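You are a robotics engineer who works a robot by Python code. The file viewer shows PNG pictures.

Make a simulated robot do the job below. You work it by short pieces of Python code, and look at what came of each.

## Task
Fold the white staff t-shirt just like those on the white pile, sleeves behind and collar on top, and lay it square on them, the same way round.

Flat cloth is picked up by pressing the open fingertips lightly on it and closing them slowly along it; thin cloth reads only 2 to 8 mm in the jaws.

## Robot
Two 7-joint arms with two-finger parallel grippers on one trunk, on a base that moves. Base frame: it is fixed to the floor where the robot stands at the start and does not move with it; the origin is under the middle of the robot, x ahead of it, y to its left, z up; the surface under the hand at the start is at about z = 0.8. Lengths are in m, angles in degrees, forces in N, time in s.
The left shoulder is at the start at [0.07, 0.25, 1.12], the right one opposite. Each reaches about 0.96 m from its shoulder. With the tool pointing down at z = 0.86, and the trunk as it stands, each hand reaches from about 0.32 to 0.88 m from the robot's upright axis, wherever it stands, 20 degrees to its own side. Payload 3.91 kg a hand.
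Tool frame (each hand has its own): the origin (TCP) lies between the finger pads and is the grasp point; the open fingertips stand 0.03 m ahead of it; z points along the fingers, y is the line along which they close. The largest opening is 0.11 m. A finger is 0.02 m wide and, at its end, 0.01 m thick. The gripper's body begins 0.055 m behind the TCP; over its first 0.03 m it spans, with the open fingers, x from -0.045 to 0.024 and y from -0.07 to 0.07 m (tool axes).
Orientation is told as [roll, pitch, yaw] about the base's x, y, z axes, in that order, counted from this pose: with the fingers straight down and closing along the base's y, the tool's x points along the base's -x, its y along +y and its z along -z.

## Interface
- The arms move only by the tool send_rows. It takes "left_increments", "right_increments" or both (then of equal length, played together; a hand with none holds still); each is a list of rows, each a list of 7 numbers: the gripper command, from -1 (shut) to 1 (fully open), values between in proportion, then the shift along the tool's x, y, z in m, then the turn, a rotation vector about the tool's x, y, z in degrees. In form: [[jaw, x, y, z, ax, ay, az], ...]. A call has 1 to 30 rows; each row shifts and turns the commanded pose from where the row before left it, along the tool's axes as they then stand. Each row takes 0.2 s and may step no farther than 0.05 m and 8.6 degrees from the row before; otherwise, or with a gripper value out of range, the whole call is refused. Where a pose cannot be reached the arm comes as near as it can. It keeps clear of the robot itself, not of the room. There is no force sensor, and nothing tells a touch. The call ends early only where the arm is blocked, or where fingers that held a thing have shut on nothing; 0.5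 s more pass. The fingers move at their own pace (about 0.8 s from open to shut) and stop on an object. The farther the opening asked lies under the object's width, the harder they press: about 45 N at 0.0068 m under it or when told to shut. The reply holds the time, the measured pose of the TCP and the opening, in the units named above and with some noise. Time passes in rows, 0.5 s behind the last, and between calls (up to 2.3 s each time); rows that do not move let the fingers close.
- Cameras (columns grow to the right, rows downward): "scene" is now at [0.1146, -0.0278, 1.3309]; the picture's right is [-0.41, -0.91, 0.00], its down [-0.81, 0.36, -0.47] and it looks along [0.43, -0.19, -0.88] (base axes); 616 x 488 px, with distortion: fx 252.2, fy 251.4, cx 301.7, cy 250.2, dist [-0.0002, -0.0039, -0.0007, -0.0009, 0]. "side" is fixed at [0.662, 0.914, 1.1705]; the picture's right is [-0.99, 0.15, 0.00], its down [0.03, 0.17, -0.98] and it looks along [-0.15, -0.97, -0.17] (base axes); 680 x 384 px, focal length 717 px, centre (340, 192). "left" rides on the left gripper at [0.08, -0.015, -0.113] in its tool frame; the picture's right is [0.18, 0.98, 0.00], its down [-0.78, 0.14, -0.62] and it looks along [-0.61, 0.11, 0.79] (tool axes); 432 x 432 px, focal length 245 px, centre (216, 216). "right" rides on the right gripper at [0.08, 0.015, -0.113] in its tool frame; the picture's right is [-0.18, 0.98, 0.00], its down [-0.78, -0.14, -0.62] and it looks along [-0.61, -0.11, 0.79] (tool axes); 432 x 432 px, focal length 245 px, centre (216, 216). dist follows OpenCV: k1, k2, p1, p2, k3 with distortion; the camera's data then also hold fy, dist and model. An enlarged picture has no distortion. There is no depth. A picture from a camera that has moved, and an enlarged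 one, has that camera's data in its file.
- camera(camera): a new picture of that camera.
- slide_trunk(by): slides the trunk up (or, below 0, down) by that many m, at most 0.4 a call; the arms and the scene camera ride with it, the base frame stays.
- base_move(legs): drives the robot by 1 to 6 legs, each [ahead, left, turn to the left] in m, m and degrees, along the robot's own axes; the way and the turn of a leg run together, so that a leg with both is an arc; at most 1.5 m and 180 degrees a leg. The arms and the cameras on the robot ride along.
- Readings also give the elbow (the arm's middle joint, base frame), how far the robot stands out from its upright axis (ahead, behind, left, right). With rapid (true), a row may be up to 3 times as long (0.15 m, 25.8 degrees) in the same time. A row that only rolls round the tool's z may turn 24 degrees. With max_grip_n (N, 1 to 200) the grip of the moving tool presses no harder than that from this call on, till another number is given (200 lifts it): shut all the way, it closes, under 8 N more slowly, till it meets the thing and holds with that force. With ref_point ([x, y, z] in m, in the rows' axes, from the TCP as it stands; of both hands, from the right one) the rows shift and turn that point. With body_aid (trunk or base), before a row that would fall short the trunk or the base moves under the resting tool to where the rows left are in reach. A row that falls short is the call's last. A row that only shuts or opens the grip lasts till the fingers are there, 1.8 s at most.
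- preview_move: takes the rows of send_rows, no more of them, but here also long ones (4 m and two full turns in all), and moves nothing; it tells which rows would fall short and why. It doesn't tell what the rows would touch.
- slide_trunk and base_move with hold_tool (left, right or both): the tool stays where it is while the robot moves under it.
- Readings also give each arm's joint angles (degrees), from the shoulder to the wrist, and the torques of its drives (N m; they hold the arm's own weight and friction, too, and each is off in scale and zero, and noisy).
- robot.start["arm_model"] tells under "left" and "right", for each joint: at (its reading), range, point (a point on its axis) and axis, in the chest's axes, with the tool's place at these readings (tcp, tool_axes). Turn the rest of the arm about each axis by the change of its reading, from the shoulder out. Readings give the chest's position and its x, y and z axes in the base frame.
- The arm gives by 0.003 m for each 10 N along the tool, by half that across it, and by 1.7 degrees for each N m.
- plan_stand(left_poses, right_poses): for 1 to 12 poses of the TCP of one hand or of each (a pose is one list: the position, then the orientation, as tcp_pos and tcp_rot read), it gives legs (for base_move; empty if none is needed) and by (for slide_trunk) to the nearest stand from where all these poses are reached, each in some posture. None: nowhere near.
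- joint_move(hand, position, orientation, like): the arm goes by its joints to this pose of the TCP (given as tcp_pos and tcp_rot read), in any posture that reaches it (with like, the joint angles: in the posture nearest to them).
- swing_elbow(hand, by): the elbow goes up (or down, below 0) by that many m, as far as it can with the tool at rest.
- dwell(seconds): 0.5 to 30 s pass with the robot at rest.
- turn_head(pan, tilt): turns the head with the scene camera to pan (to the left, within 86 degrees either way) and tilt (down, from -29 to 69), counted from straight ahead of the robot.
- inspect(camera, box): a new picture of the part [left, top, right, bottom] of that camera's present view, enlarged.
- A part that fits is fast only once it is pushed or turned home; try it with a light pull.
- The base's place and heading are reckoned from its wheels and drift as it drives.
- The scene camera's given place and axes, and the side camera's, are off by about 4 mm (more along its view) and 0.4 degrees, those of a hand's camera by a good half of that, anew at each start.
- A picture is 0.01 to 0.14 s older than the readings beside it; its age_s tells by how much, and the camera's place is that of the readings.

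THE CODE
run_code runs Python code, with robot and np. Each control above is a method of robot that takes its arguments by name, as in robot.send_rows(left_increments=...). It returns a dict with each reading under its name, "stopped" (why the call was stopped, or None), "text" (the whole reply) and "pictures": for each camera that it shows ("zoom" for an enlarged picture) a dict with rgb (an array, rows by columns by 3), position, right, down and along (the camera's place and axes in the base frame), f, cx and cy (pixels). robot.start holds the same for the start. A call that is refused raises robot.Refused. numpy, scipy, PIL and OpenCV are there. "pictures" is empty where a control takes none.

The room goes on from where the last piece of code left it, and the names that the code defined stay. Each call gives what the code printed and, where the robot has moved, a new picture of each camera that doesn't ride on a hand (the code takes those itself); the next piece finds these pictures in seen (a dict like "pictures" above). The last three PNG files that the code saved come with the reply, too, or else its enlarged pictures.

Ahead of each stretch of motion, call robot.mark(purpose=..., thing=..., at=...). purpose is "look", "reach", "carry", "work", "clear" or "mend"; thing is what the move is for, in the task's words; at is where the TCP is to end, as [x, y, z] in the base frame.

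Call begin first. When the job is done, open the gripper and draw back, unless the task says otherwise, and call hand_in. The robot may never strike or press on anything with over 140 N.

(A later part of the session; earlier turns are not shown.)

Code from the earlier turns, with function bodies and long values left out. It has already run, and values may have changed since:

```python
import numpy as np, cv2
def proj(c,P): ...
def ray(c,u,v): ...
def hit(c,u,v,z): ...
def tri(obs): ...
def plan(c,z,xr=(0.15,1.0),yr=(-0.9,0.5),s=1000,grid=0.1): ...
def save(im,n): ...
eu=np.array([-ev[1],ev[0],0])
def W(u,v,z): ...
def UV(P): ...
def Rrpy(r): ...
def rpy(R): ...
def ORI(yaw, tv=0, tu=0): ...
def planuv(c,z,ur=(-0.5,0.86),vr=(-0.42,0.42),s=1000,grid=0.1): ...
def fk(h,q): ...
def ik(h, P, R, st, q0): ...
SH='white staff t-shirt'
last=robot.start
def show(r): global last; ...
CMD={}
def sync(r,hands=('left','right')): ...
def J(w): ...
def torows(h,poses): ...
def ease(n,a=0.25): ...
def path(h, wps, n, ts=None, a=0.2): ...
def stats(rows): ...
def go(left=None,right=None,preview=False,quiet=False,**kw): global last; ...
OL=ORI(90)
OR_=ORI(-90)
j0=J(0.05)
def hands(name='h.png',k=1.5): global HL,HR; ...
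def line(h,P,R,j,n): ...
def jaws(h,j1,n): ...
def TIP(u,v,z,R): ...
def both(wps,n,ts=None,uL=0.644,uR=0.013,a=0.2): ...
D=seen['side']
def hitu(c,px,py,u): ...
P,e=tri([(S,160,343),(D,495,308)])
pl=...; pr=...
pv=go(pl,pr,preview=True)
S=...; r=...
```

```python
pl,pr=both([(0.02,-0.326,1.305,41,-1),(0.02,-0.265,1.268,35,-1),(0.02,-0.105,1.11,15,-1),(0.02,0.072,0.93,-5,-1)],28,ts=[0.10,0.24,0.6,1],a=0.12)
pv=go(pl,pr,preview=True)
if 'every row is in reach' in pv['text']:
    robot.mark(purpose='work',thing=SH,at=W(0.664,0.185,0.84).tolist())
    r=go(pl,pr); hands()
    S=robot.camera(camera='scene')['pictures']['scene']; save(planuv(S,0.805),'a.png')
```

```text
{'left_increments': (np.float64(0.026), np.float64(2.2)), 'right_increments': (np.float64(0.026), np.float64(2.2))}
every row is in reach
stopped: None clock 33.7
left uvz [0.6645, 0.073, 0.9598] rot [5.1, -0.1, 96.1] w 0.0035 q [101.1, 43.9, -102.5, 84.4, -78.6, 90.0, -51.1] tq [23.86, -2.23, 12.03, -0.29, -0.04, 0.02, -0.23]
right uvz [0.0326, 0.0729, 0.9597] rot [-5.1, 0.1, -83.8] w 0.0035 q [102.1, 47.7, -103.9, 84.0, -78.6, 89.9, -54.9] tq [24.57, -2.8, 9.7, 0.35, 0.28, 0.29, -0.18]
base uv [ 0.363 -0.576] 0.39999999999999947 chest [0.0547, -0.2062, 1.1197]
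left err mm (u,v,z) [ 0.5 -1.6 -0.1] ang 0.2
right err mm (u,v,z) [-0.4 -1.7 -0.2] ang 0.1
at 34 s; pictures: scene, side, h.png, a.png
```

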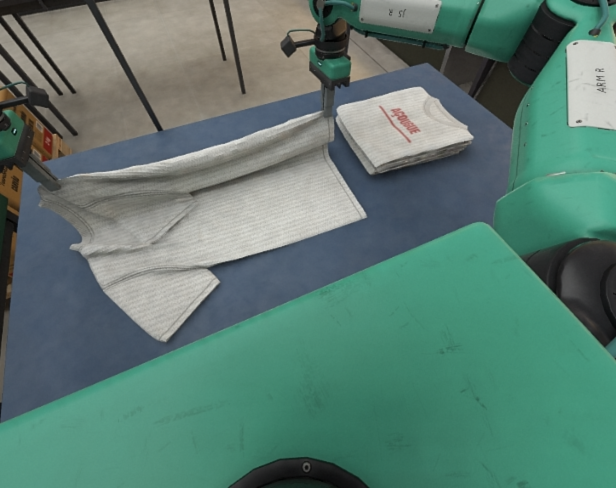

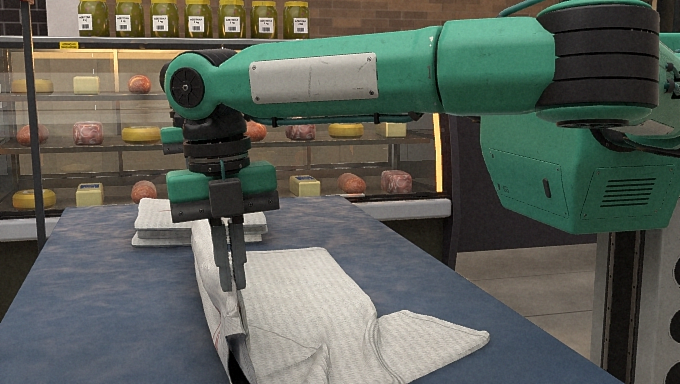

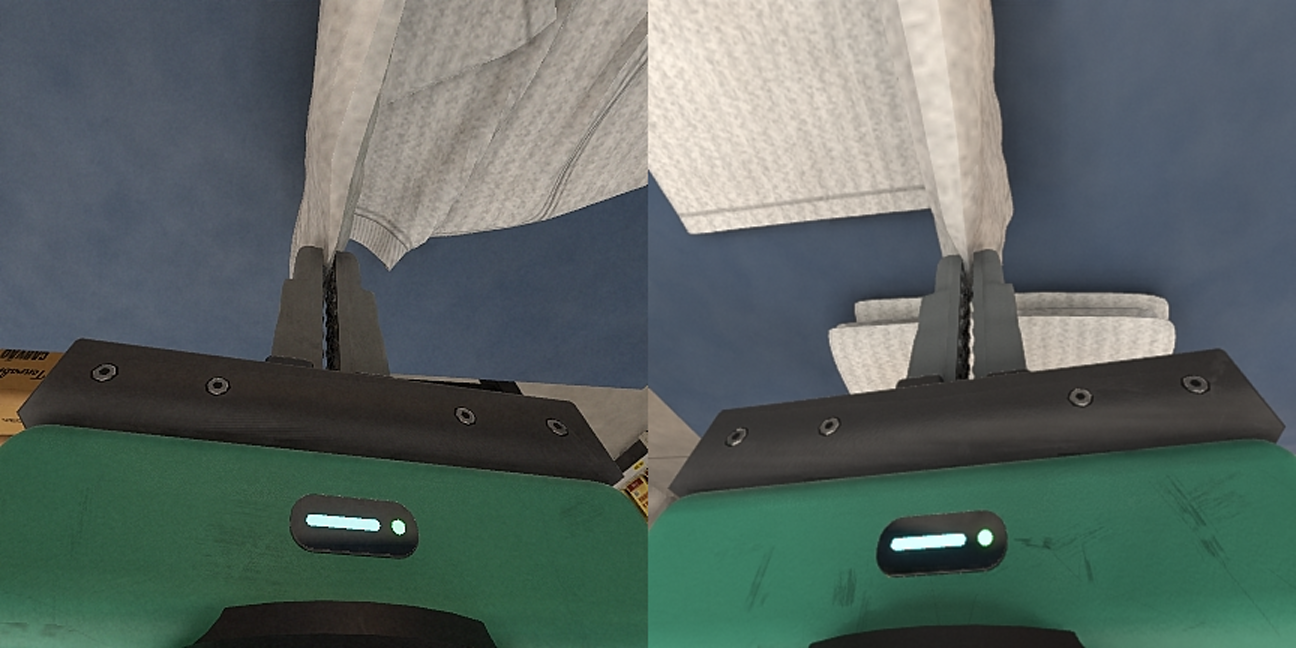

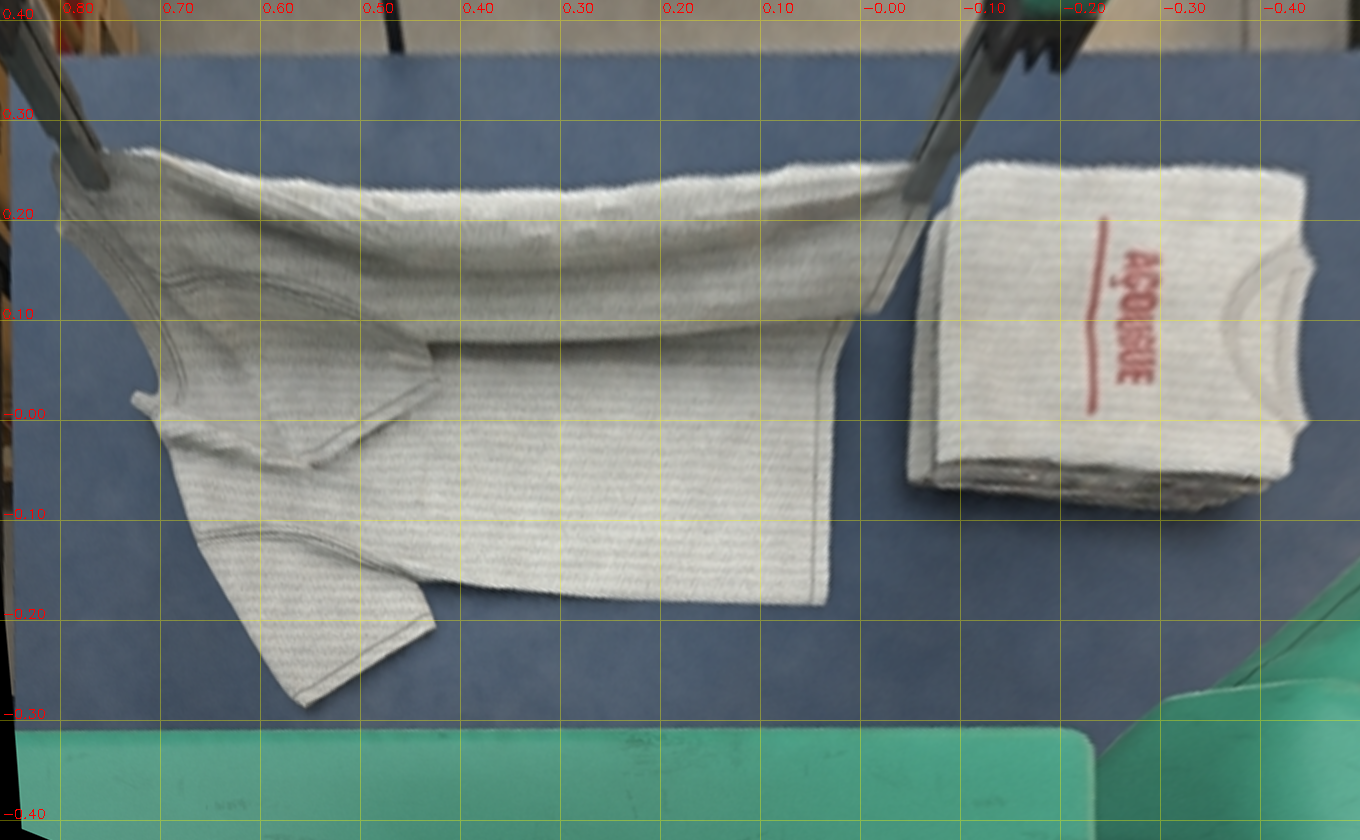

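```python
def wp(h,u,v,z,tv=0,tu=0,j=-1,yaw=None):
    R=ORI((90 if h=='left' else -90) if yaw is None else yaw,tv,tu); return (TIP(u,v,z,R),R,j)
pl=path('left',[wp('left',0.665,0.175,0.855,-9),wp('left',0.665,0.222,0.812,-10)],10)
pr=path('right',[wp('right',0.032,0.155,0.855,-11),wp('right',0.032,0.198,0.814,-14)],10)
pv=go(pl,pr,preview=True)
if 'every row is in reach' in pv['text']:
    r=go(pl,pr); hands()
    S=robot.camera(camera='scene')['pictures']['scene']; save(planuv(S,0.805),'a.png')
```

```text
{'left_increments': (np.float64(0.023), np.float64(0.7)), 'right_increments': (np.float64(0.021), np.float64(1.1))}
left hand would fall short: row 10 (row 10: the arm is stretched; short by 0.004 m and 0.0 degrees; the last pose is in reach with the trunk moved by -0.05 m; with body_aid the robot looks for a place from which the rows are in reach)
at 34 s; pictures: scene, side
```

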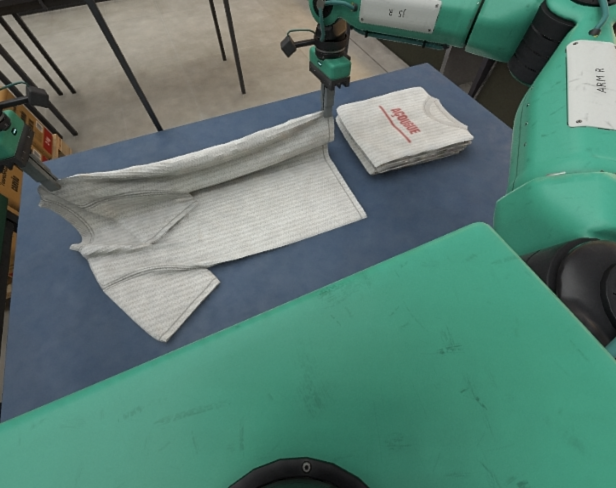

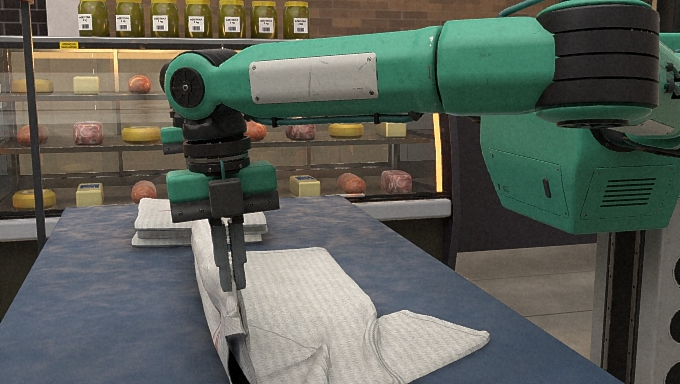

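```python
pl=path('left',[wp('left',0.665,0.175,0.855,-4),wp('left',0.665,0.222,0.812,-3)],10)
pr=path('right',[wp('right',0.032,0.155,0.855,-8),wp('right',0.032,0.198,0.814,-10)],10)
pv=go(pl,pr,preview=True)
if 'every row is in reach' in pv['text']:
    r=go(pl,pr); hands()
    S=robot.camera(camera='scene')['pictures']['scene']; save(planuv(S,0.805),'a.png')
```

```text
{'left_increments': (np.float64(0.023), np.float64(0.4)), 'right_increments': (np.float64(0.02), np.float64(0.7))}
every row is in reach
stopped: None clock 36.8
left uvz [0.6656, 0.222, 0.8416] rot [3.2, -0.1, 96.0] w 0.0035 q [87.0, 20.6, -101.7, 36.5, -80.7, 83.0, -75.1] tq [30.73, -0.87, 7.77, -0.28, -0.13, -0.2, -0.29]
right uvz [0.032, 0.2011, 0.8441] rot [-9.7, 0.1, -83.8] w 0.0035 q [87.6, 23.4, -104.4, 35.4, -76.6, 88.6, -78.7] tq [31.67, 1.03, 4.84, -0.01, 0.08, 0.23, -0.2]
base uv [ 0.363 -0.576] 0.39999999999999947 chest [0.0555, -0.2063, 1.1201]
left err mm (u,v,z) [ 0.6 -1.6 -0.4] ang 0.3
right err mm (u,v,z) [-0.  -2.1  0.6] ang 0.3
at 37 s; pictures: scene, side, h.png, a.png
```

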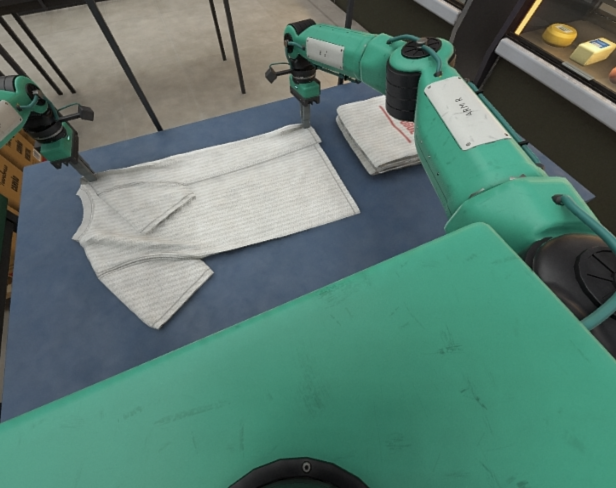

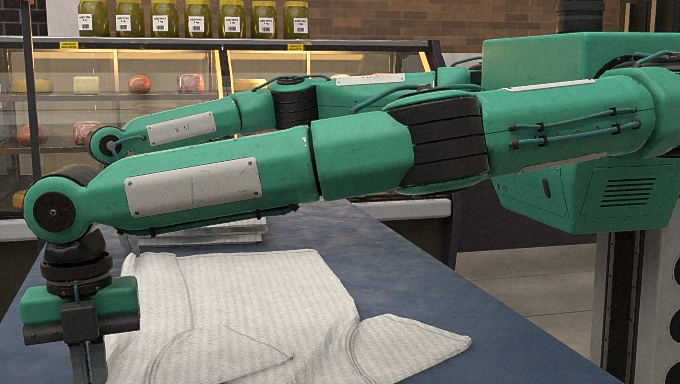

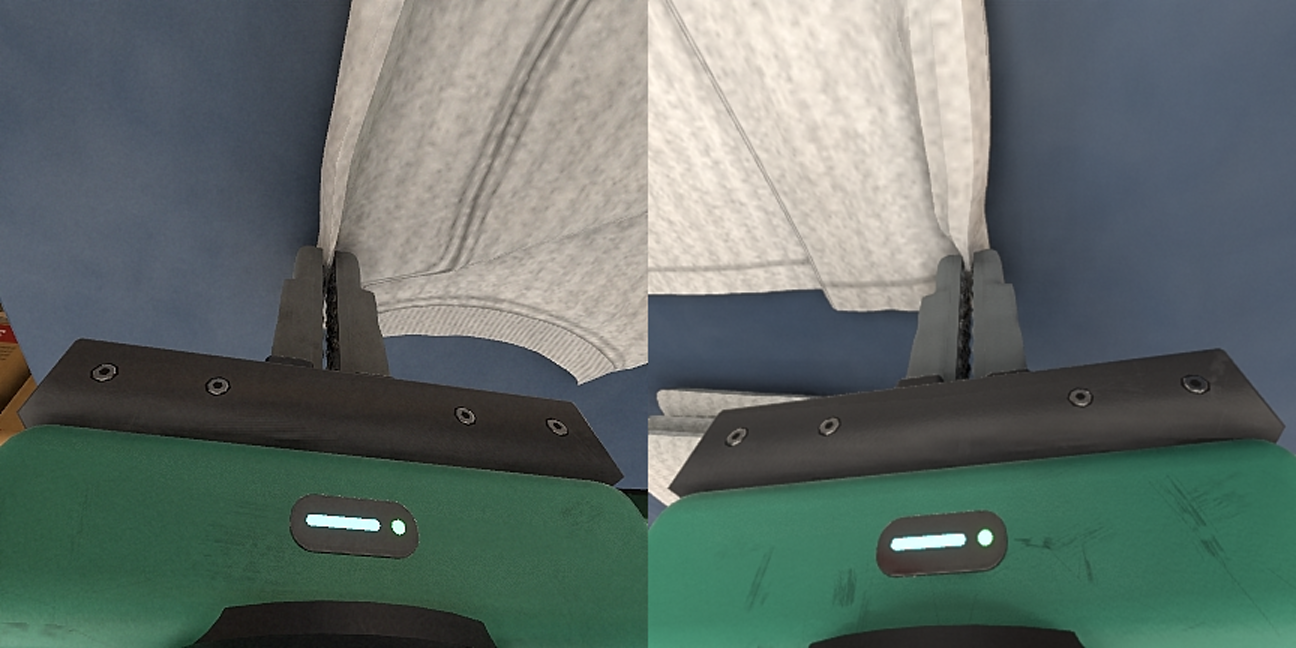

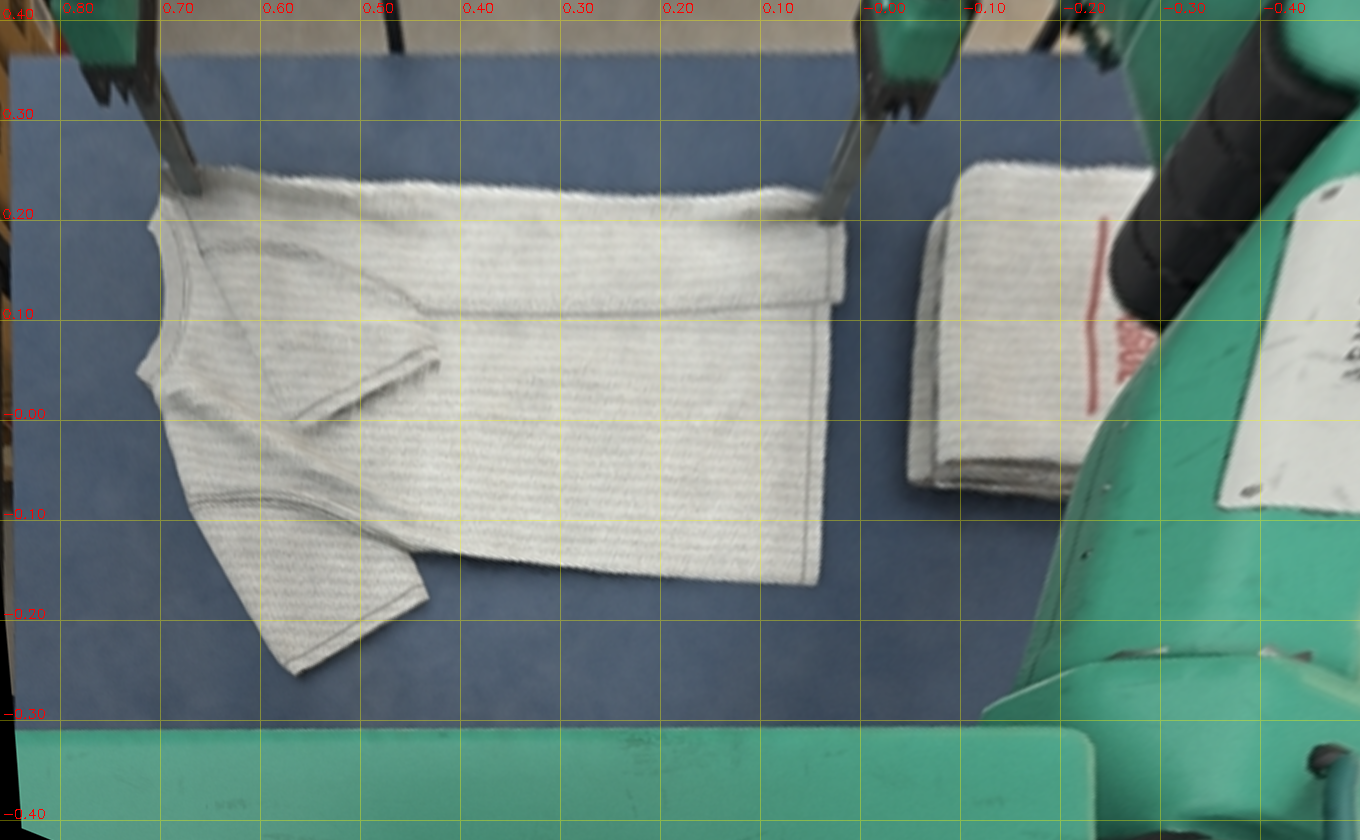

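```python
j3=J(0.03); j45=J(0.046)
pl=path('left',[wp('left',0.665,0.232,0.816,-2,j=j3)],3,ts=[1]); pr=path('right',[wp('right',0.032,0.210,0.818,-9,j=j3)],3,ts=[1])
pl=[(p,R,j3) for p,R,j in pl]; pr=[(p,R,j3) for p,R,j in pr]
sv={k:list(v) for k,v in CMD.items()}
CMD['left']=list(pl[-1]); CMD['right']=list(pr[-1])
pl2=path('left',[wp('left',0.663,0.228,0.865,0,j=j3),wp('left',0.63,0.08,0.91,j=j0),wp('left',0.555,-0.19,0.875,j=j0),wp('left',0.545,-0.226,0.828,j=j0)],18,ts=[0.13,0.4,0.86,1])
pr2=path('right',[wp('right',0.033,0.208,0.865,-5,j=j3),wp('right',0.045,0.08,0.90,j=j45),wp('right',0.06,-0.12,0.87,j=j45),wp('right',0.062,-0.148,0.828,j=j45)],18,ts=[0.13,0.4,0.86,1])
CMD.update(sv)
pv=go(pl+pl2,pr+pr2,preview=True)
if 'every row is in reach' in pv['text']:
    robot.mark(purpose='clear',thing=SH,at=pl[-1][0].tolist())
    r=go(pl,pr,quiet=True); print(r['left_grip_width'],r['right_grip_width'])
    robot.mark(purpose='reach',thing=SH,at=pl2[-1][0].tolist())
    r=go(pl2,pr2); hands()
    S=robot.camera(camera='scene')['pictures']['scene']; save(planuv(S,0.805),'a.png')
    save(np.hstack([planuv(HL,0.805,ur=(0.42,0.64),vr=(-0.32,-0.08),s=3000,grid=0.02),planuv(HR,0.805,ur=(-0.04,0.18),vr=(-0.26,-0.02),s=3000,grid=0.02)]),'b.png')
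```

```text
{'left_increments': (np.float64(0.047), np.float64(0.8)), 'right_increments': (np.float64(0.04), np.float64(1.6))}
every row is in reach
left err mm (u,v,z) [ 0.6 -0.6 -0.4] ang 0.3
right err mm (u,v,z) [ 0.  -1.1  0.2] ang 0.2
0.0304 0.0304
stopped: None clock 43.2
left uvz [0.546, -0.2274, 0.8583] rot [0.2, 0.0, 96.0] w 0.0508 q [95.0, 48.6, -110.8, 140.7, -101.3, 76.7, 2.4] tq [15.76, -1.14, 10.07, 1.9, -0.04, -0.18, -0.31]
right uvz [0.0625, -0.1496, 0.8584] rot [-0.1, -0.2, -83.6] w 0.0444 q [98.2, 67.7, -112.3, 129.3, -97.2, 76.8, -28.0] tq [14.42, -1.86, 7.74, 2.57, 0.25, 0.07, -0.16]
base uv [ 0.363 -0.576] 0.39999999999999947 chest [0.0532, -0.2068, 1.1211]
left err mm (u,v,z) [ 1.  -1.4  0.3] ang 0.3
right err mm (u,v,z) [ 0.5 -1.6  0.4] ang 0.3
Traceback (most recent call last):
  File "code20", line 17, in <module>
    save(np.hstack([planuv(HL,0.805,ur=(0.42,0.64),vr=(-0.32,-0.08),s=3000,grid=0.02),planuv(HR,0.805,ur=(-0.04,0.18),vr=(-0.26,-0.02),s=3000,grid=0.02)]),'b.png')
         ~~~~~~~~~^^^^^^^^^^^^^^^^^^^^^^^^^^^^^^^^^^^^^^^^^^^^^^^^^^^^^^^^^^^^^^^^^^^^^^^^^^^^^^^^^^^^^^^^^^^^^^^^^^^^^^^^^^^^^^^^^^^^^^^^^^^^^^^^^^^^^^^^
ValueError: all the input array dimensions except for the concatenation axis must match exactly, but along dimension 0, the array at index 0 has size 720 and the array at index 1 has size 721
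at 43 s; pictures: scene, side, h.png, a.png
```

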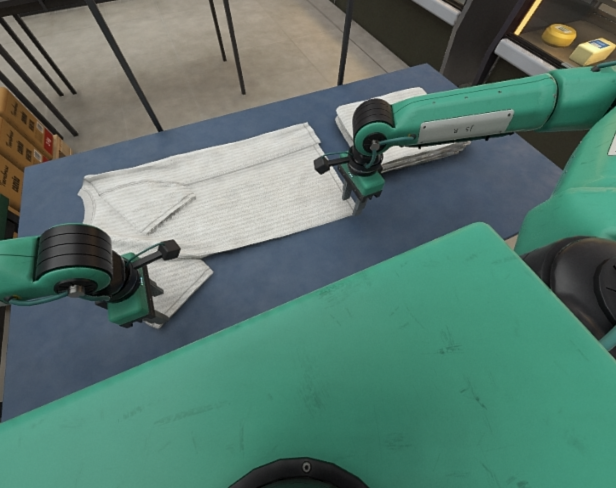

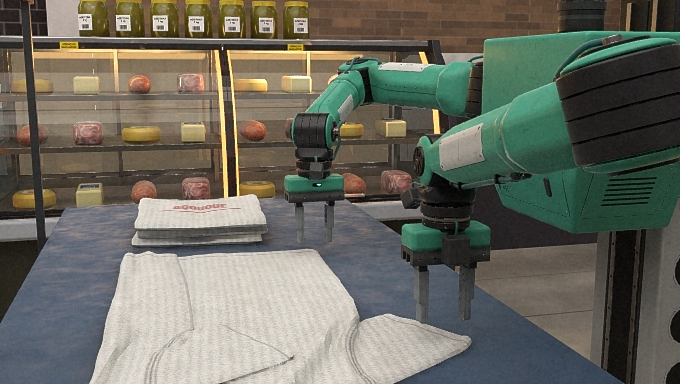

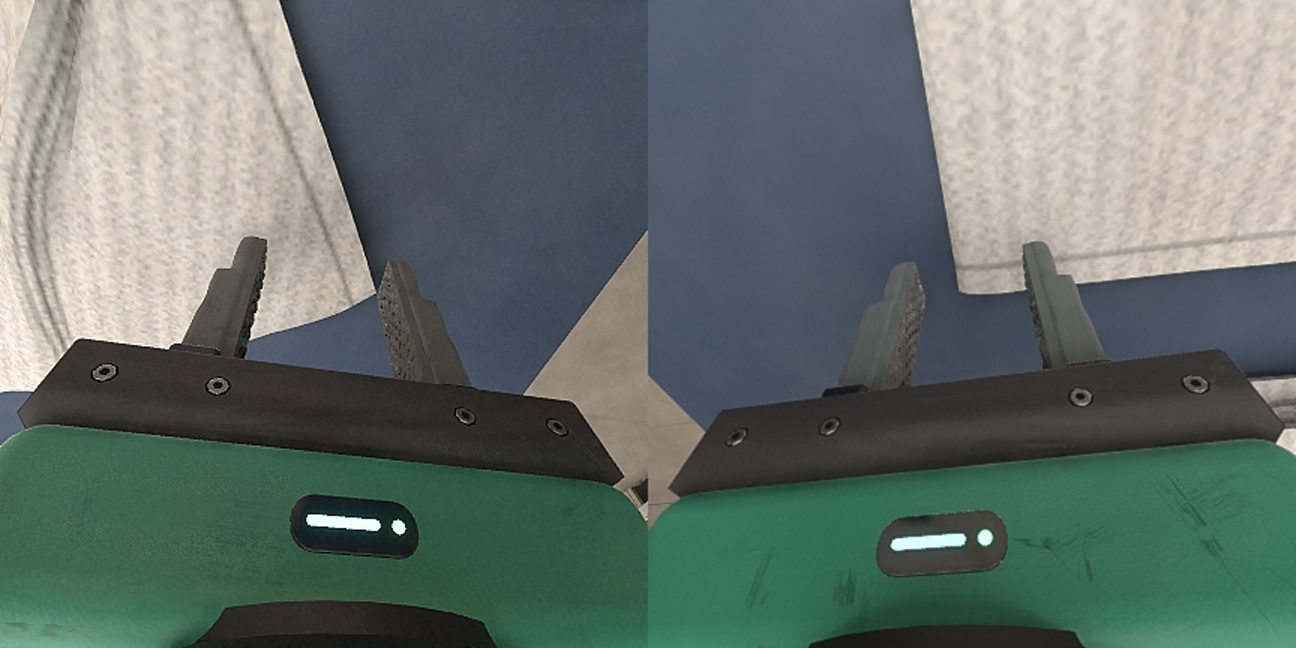

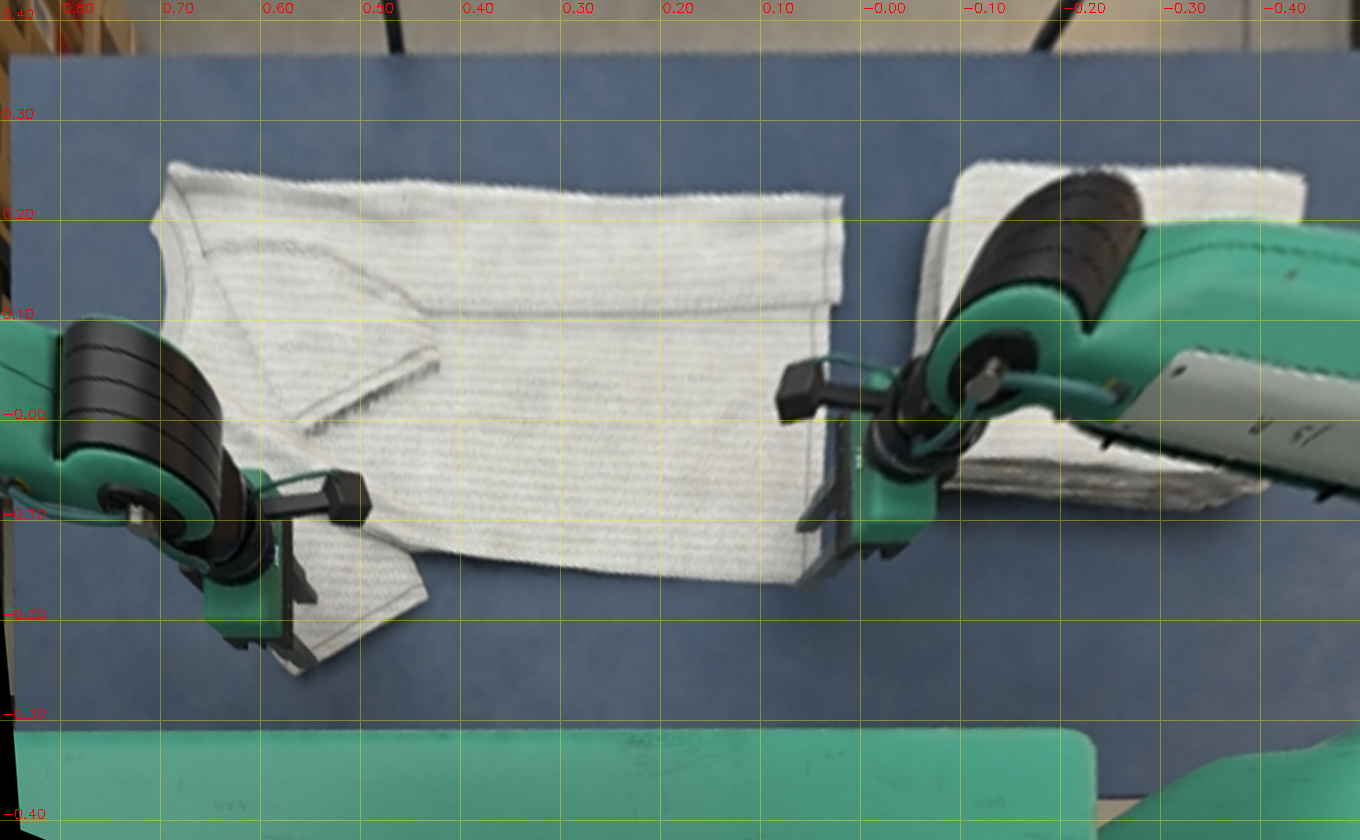

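```python
def cat(ims):
    h=min(i.shape[0] for i in ims); return np.hstack([i[:h] for i in ims])
save(cat([planuv(HL,0.805,ur=(0.42,0.64),vr=(-0.32,-0.08),s=3000,grid=0.02),planuv(HR,0.805,ur=(-0.04,0.18),vr=(-0.26,-0.02),s=3000,grid=0.02)]),'b.png')
D=robot.camera(camera='side')['pictures']['side']
save(planuv(D,0.806,ur=(-0.1,0.8),vr=(-0.32,0.32),s=1400),'a.png')
```

```text
at 43 s; pictures: b.png, a.png
```

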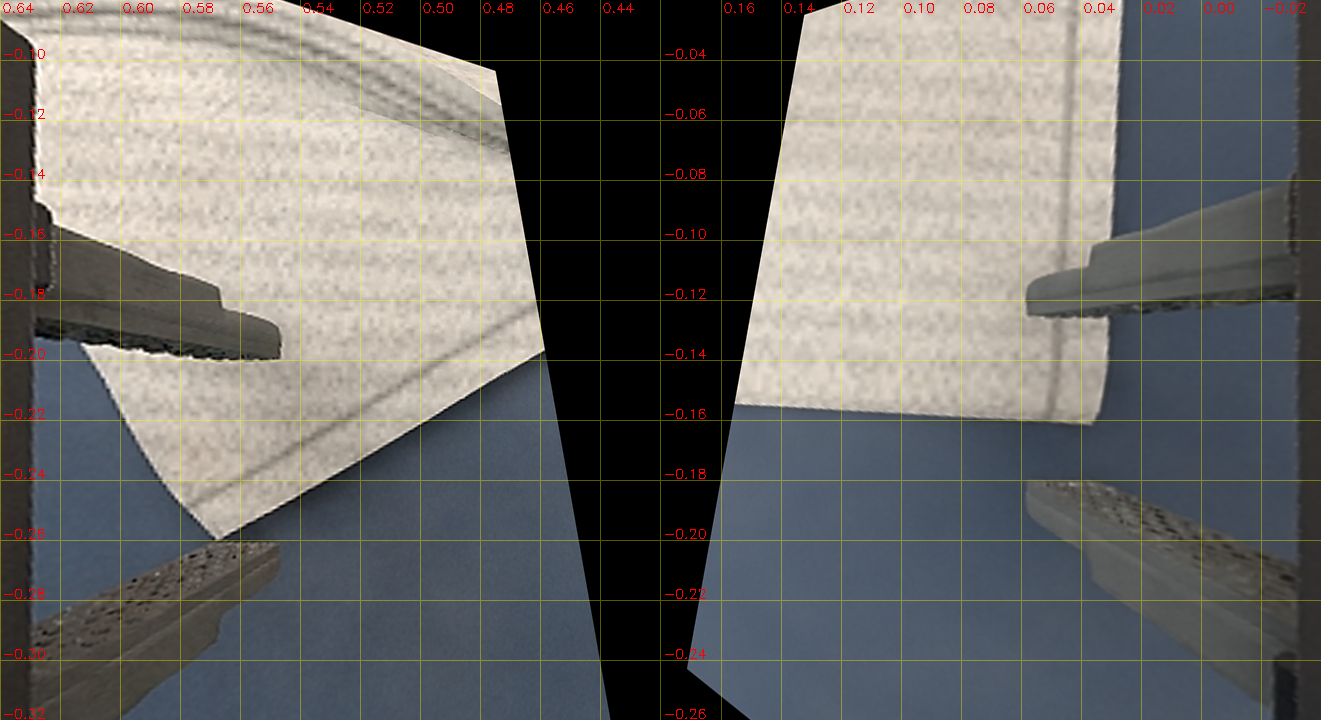

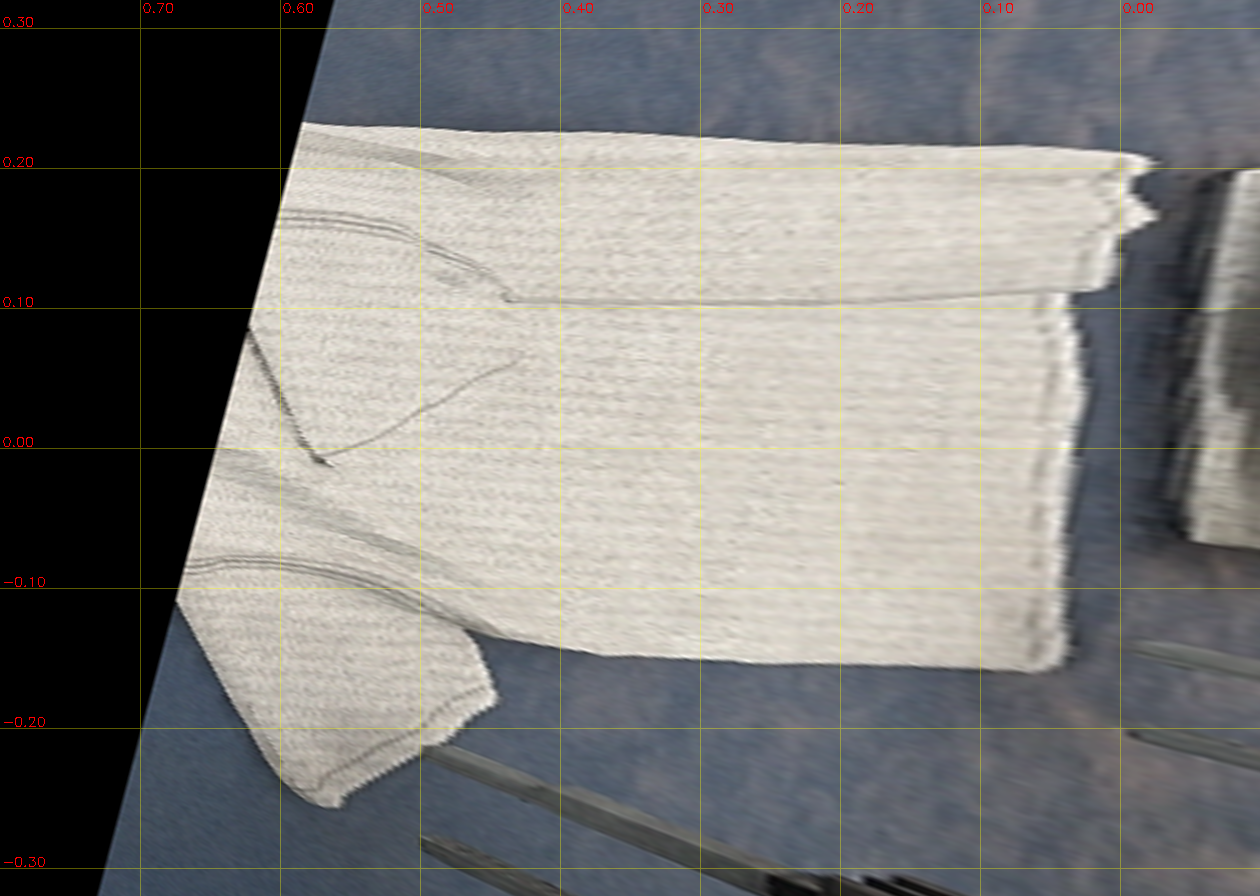

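```python
robot.mark(purpose='reach',thing=SH,at=W(0.548,-0.221,0.828).tolist())
r=go(line('left',W(0.548,-0.221,0.828),OL,j0,4),line('right',W(0.056,-0.141,0.830),OR_,j45,4))
def ez_(h): return (UV(last[h+'_tcp_pos'])-UV(CMD[h][0]))[2]
if ez_('left')>0.0016 and ez_('right')>0.0016:
    r=go(jaws('left',-1,9),jaws('right',-1,9))
hands()
S=robot.camera(camera='scene')['pictures']['scene']; save(planuv(S,0.805),'a.png')
```

```text
stopped: None clock 44.6
left uvz [0.5485, -0.2224, 0.831] rot [0.3, 0.0, 95.9] w 0.0479 q [92.6, 48.3, -113.4, 138.7, -105.2, 74.6, 1.5] tq [14.18, -1.9, 7.87, 1.78, -0.38, -0.25, -0.23]
right uvz [0.0565, -0.1425, 0.8324] rot [0.1, -0.1, -83.6] w 0.0444 q [97.0, 66.9, -115.3, 127.0, -99.7, 73.4, -29.0] tq [13.5, -1.33, 6.46, 2.57, 0.05, 0.2, -0.11]
base uv [ 0.363 -0.576] 0.39999999999999947 chest [0.0521, -0.207, 1.1199]
left err mm (u,v,z) [ 0.5 -1.4  3. ] ang 0.4
right err mm (u,v,z) [ 0.5 -1.5  2.4] ang 0.2
stopped: None clock 48.4
left uvz [0.5483, -0.2221, 0.8311] rot [0.0, -0.2, 96.2] w 0.0032 q [92.6, 48.1, -113.4, 138.8, -105.5, 74.9, 2.2] tq [14.25, -2.26, 7.95, 2.69, -0.08, -0.34, -0.26]
right uvz [0.0565, -0.142, 0.8324] rot [0.3, 0.0, -83.8] w 0.0038 q [96.9, 67.0, -115.2, 127.1, -99.9, 73.3, -28.7] tq [12.92, -1.38, 5.97, 2.74, 0.27, 0.17, -0.13]
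base uv [ 0.363 -0.576] 0.39999999999999947 chest [0.0524, -0.207, 1.1197]
left err mm (u,v,z) [ 0.3 -1.1  3.1] ang 0.2
right err mm (u,v,z) [ 0.5 -1.   2.4] ang 0.3
at 48 s; pictures: scene, side, h.png, a.png
```

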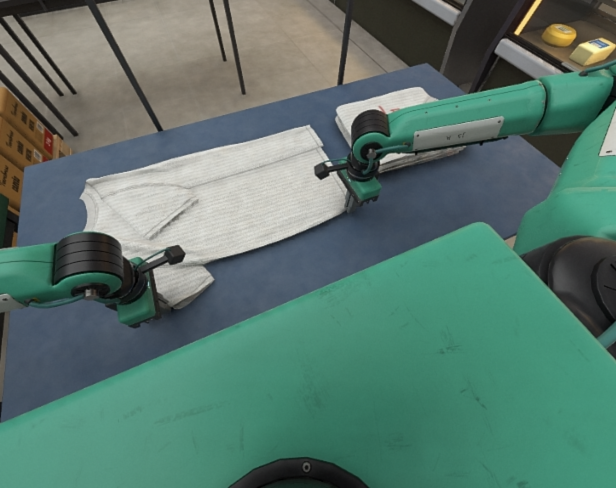

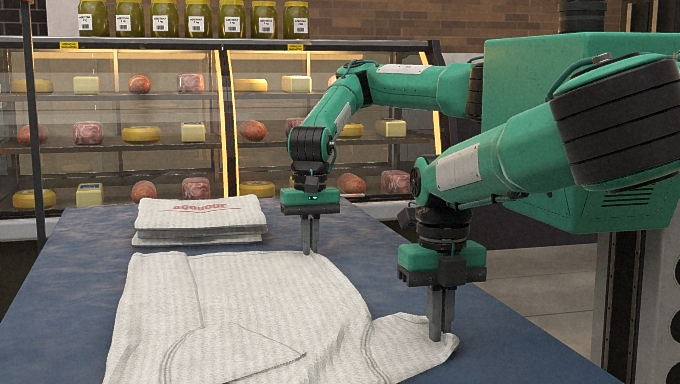

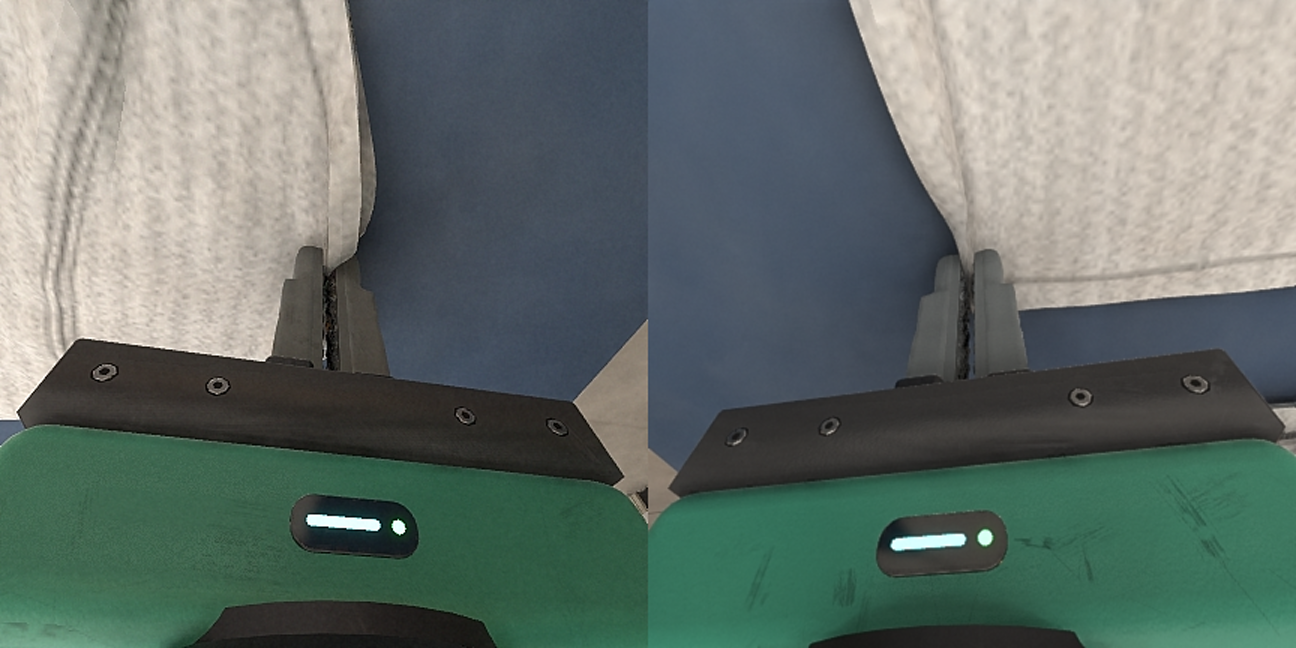

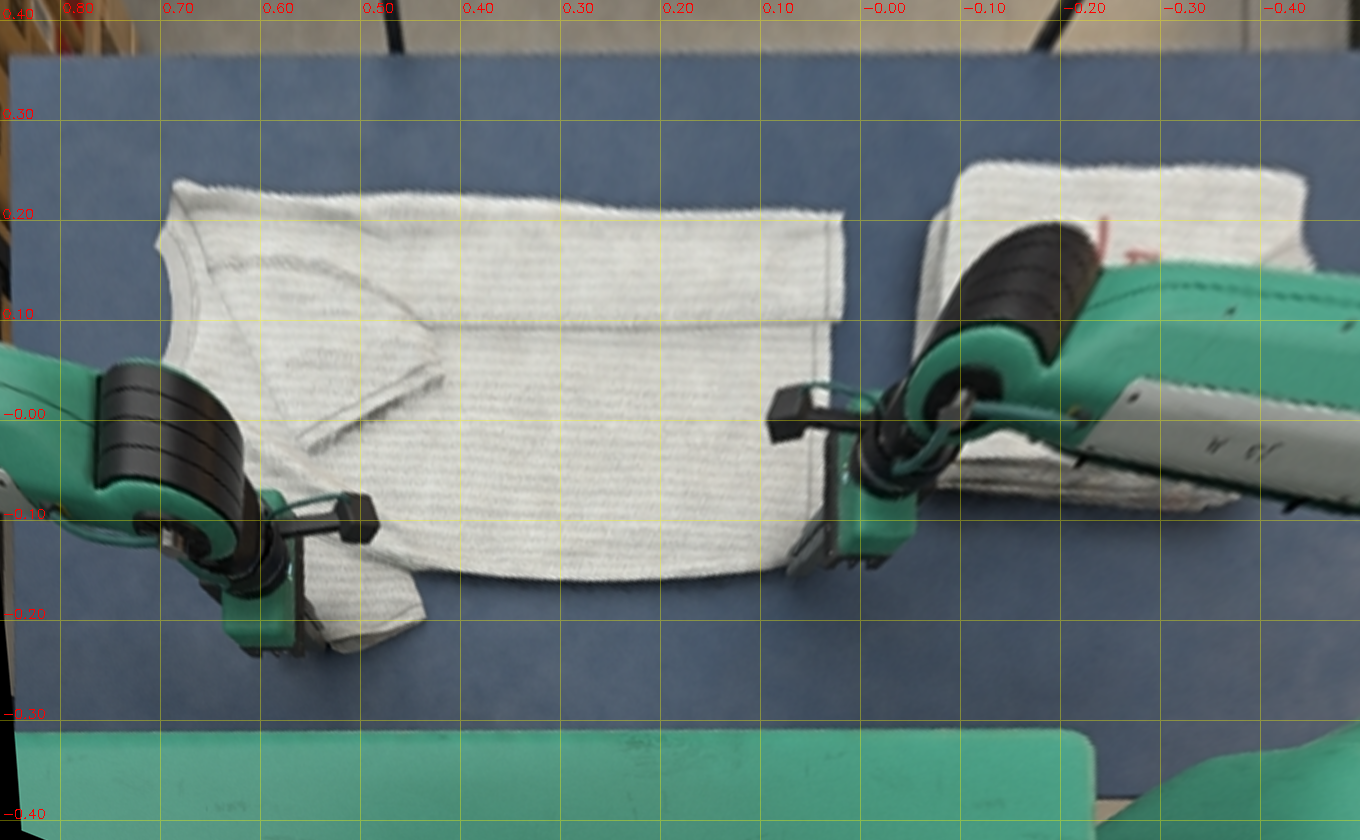

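```python
def arc(h,u0,du,vf,rr,hh,ph0,ph1,n,tv1=-25,z0=0.803,z1=0.818,a=0.2):
    out=[]
    for s in ease(n,a):
        ph=np.radians(ph0+(ph1-ph0)*s); f=ph/np.pi
        out.append(wp(h,u0+du*(1-np.cos(ph))/2,vf-rr*np.cos(ph),z0+(z1-z0)*f+hh*np.sin(ph),tv=tv1*f))
    return out
robot.mark(purpose='work',thing=SH,at=W(0.538,0.11,0.845).tolist())
pl=arc('left',0.548,-0.008,-0.060,0.162,0.150,0,130,16); pr=arc('right',0.056,-0.006,-0.078,0.064,0.062,0,130,16)
pv=go(pl,pr,preview=True)
if 'every row is in reach' in pv['text']:
    r=go(pl,pr); hands()
    S=robot.camera(camera='scene')['pictures']['scene']; save(planuv(S,0.805),'a.png')
```

```text
{'left_increments': (np.float64(0.028), np.float64(1.3)), 'right_increments': (np.float64(0.012), np.float64(1.3))}
every row is in reach
stopped: None clock 52.1
left uvz [0.5424, 0.0525, 0.9576] rot [18.0, 0.2, 95.9] w 0.0032 q [99.1, 29.9, -101.6, 78.7, -67.7, 96.7, -42.8] tq [26.84, -1.11, 12.25, -0.8, 0.1, -0.12, -0.27]
right uvz [0.0511, -0.0289, 0.8902] rot [-17.9, 0.1, -83.9] w 0.0038 q [99.5, 52.1, -109.9, 97.4, -73.5, 89.8, -47.2] tq [22.73, -1.61, 8.91, 0.71, 0.36, 0.44, -0.08]
base uv [ 0.363 -0.576] 0.39999999999999947 chest [0.0547, -0.2068, 1.1197]
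left err mm (u,v,z) [ 1.  -0.9  0.3] ang 0.4
right err mm (u,v,z) [ 0.1 -1.4  0.3] ang 0.2
at 53 s; pictures: scene, side, h.png, a.png
```

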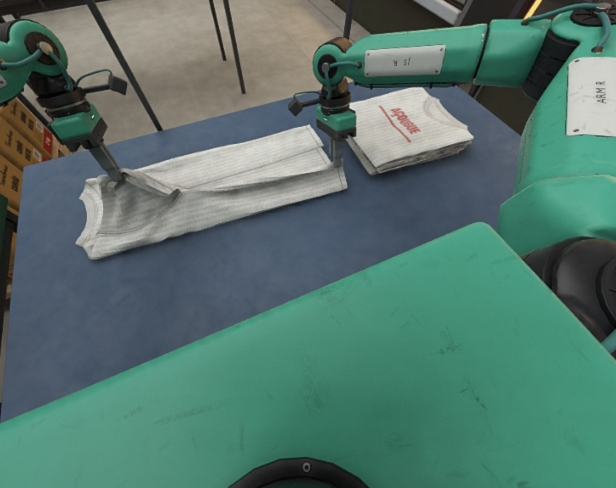

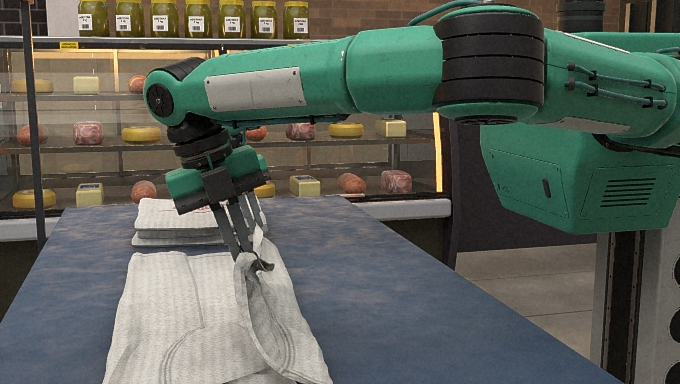

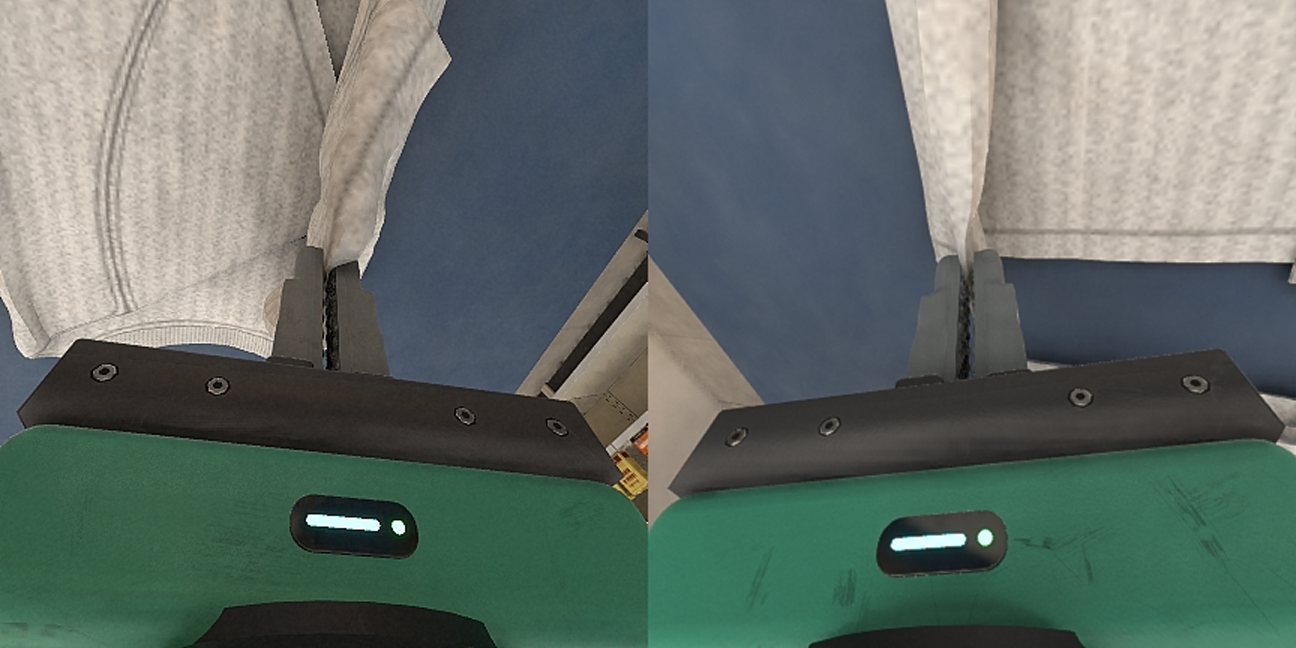

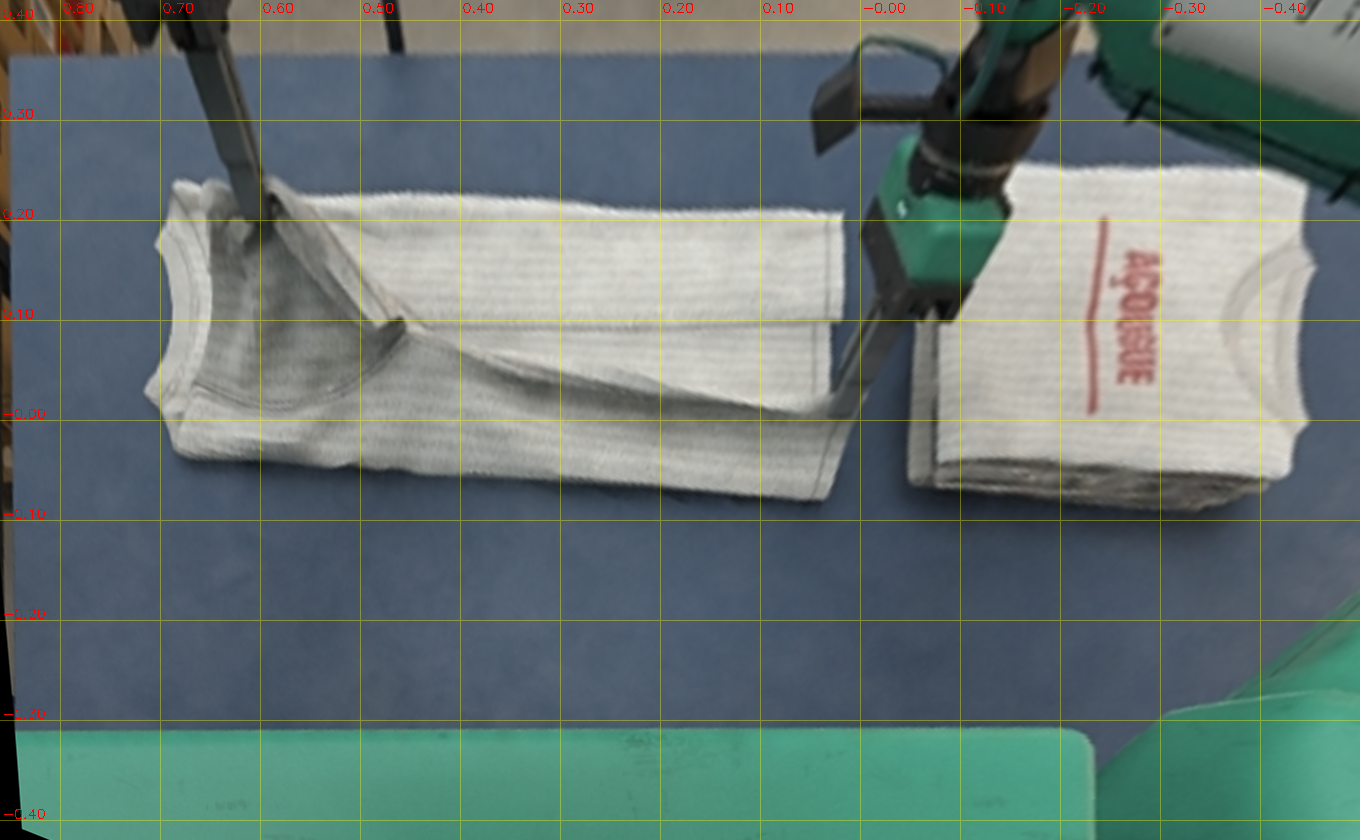

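```python
pl=path('left',[wp('left',0.537,0.078,0.875,-24),wp('left',0.535,0.097,0.822,-30)],8); pr=path('right',[wp('right',0.050,-0.024,0.838,-24),wp('right',0.049,-0.017,0.814,-30)],8)
pv=go(pl,pr,preview=True)
if 'every row is in reach' in pv['text']:
    r=go(pl,pr); hands()
    S=robot.camera(camera='scene')['pictures']['scene']; save(planuv(S,0.808),'a.png')
```

```text
{'left_increments': (np.float64(0.018), np.float64(1.9)), 'right_increments': (np.float64(0.008), np.float64(1.8))}
every row is in reach
stopped: None clock 54.7
left uvz [0.5358, 0.1114, 0.8484] rot [30.1, 0.0, 96.2] w 0.0032 q [86.9, 14.9, -103.6, 46.2, -67.1, 103.4, -59.4] tq [29.75, -1.23, 9.3, -0.88, 0.23, 0.27, -0.33]
right uvz [0.0491, -0.003, 0.8404] rot [-30.0, 0.0, -84.0] w 0.0038 q [92.4, 43.9, -110.8, 81.6, -67.9, 95.6, -55.0] tq [24.28, -0.51, 8.16, 0.49, 0.38, 0.61, -0.16]
base uv [ 0.363 -0.576] 0.39999999999999947 chest [0.055, -0.2069, 1.1197]
left err mm (u,v,z) [ 0.8 -0.6  0.4] ang 0.1
right err mm (u,v,z) [ 0.1 -1.   0.4] ang 0.2
at 55 s; pictures: scene, side, h.png, a.png
```

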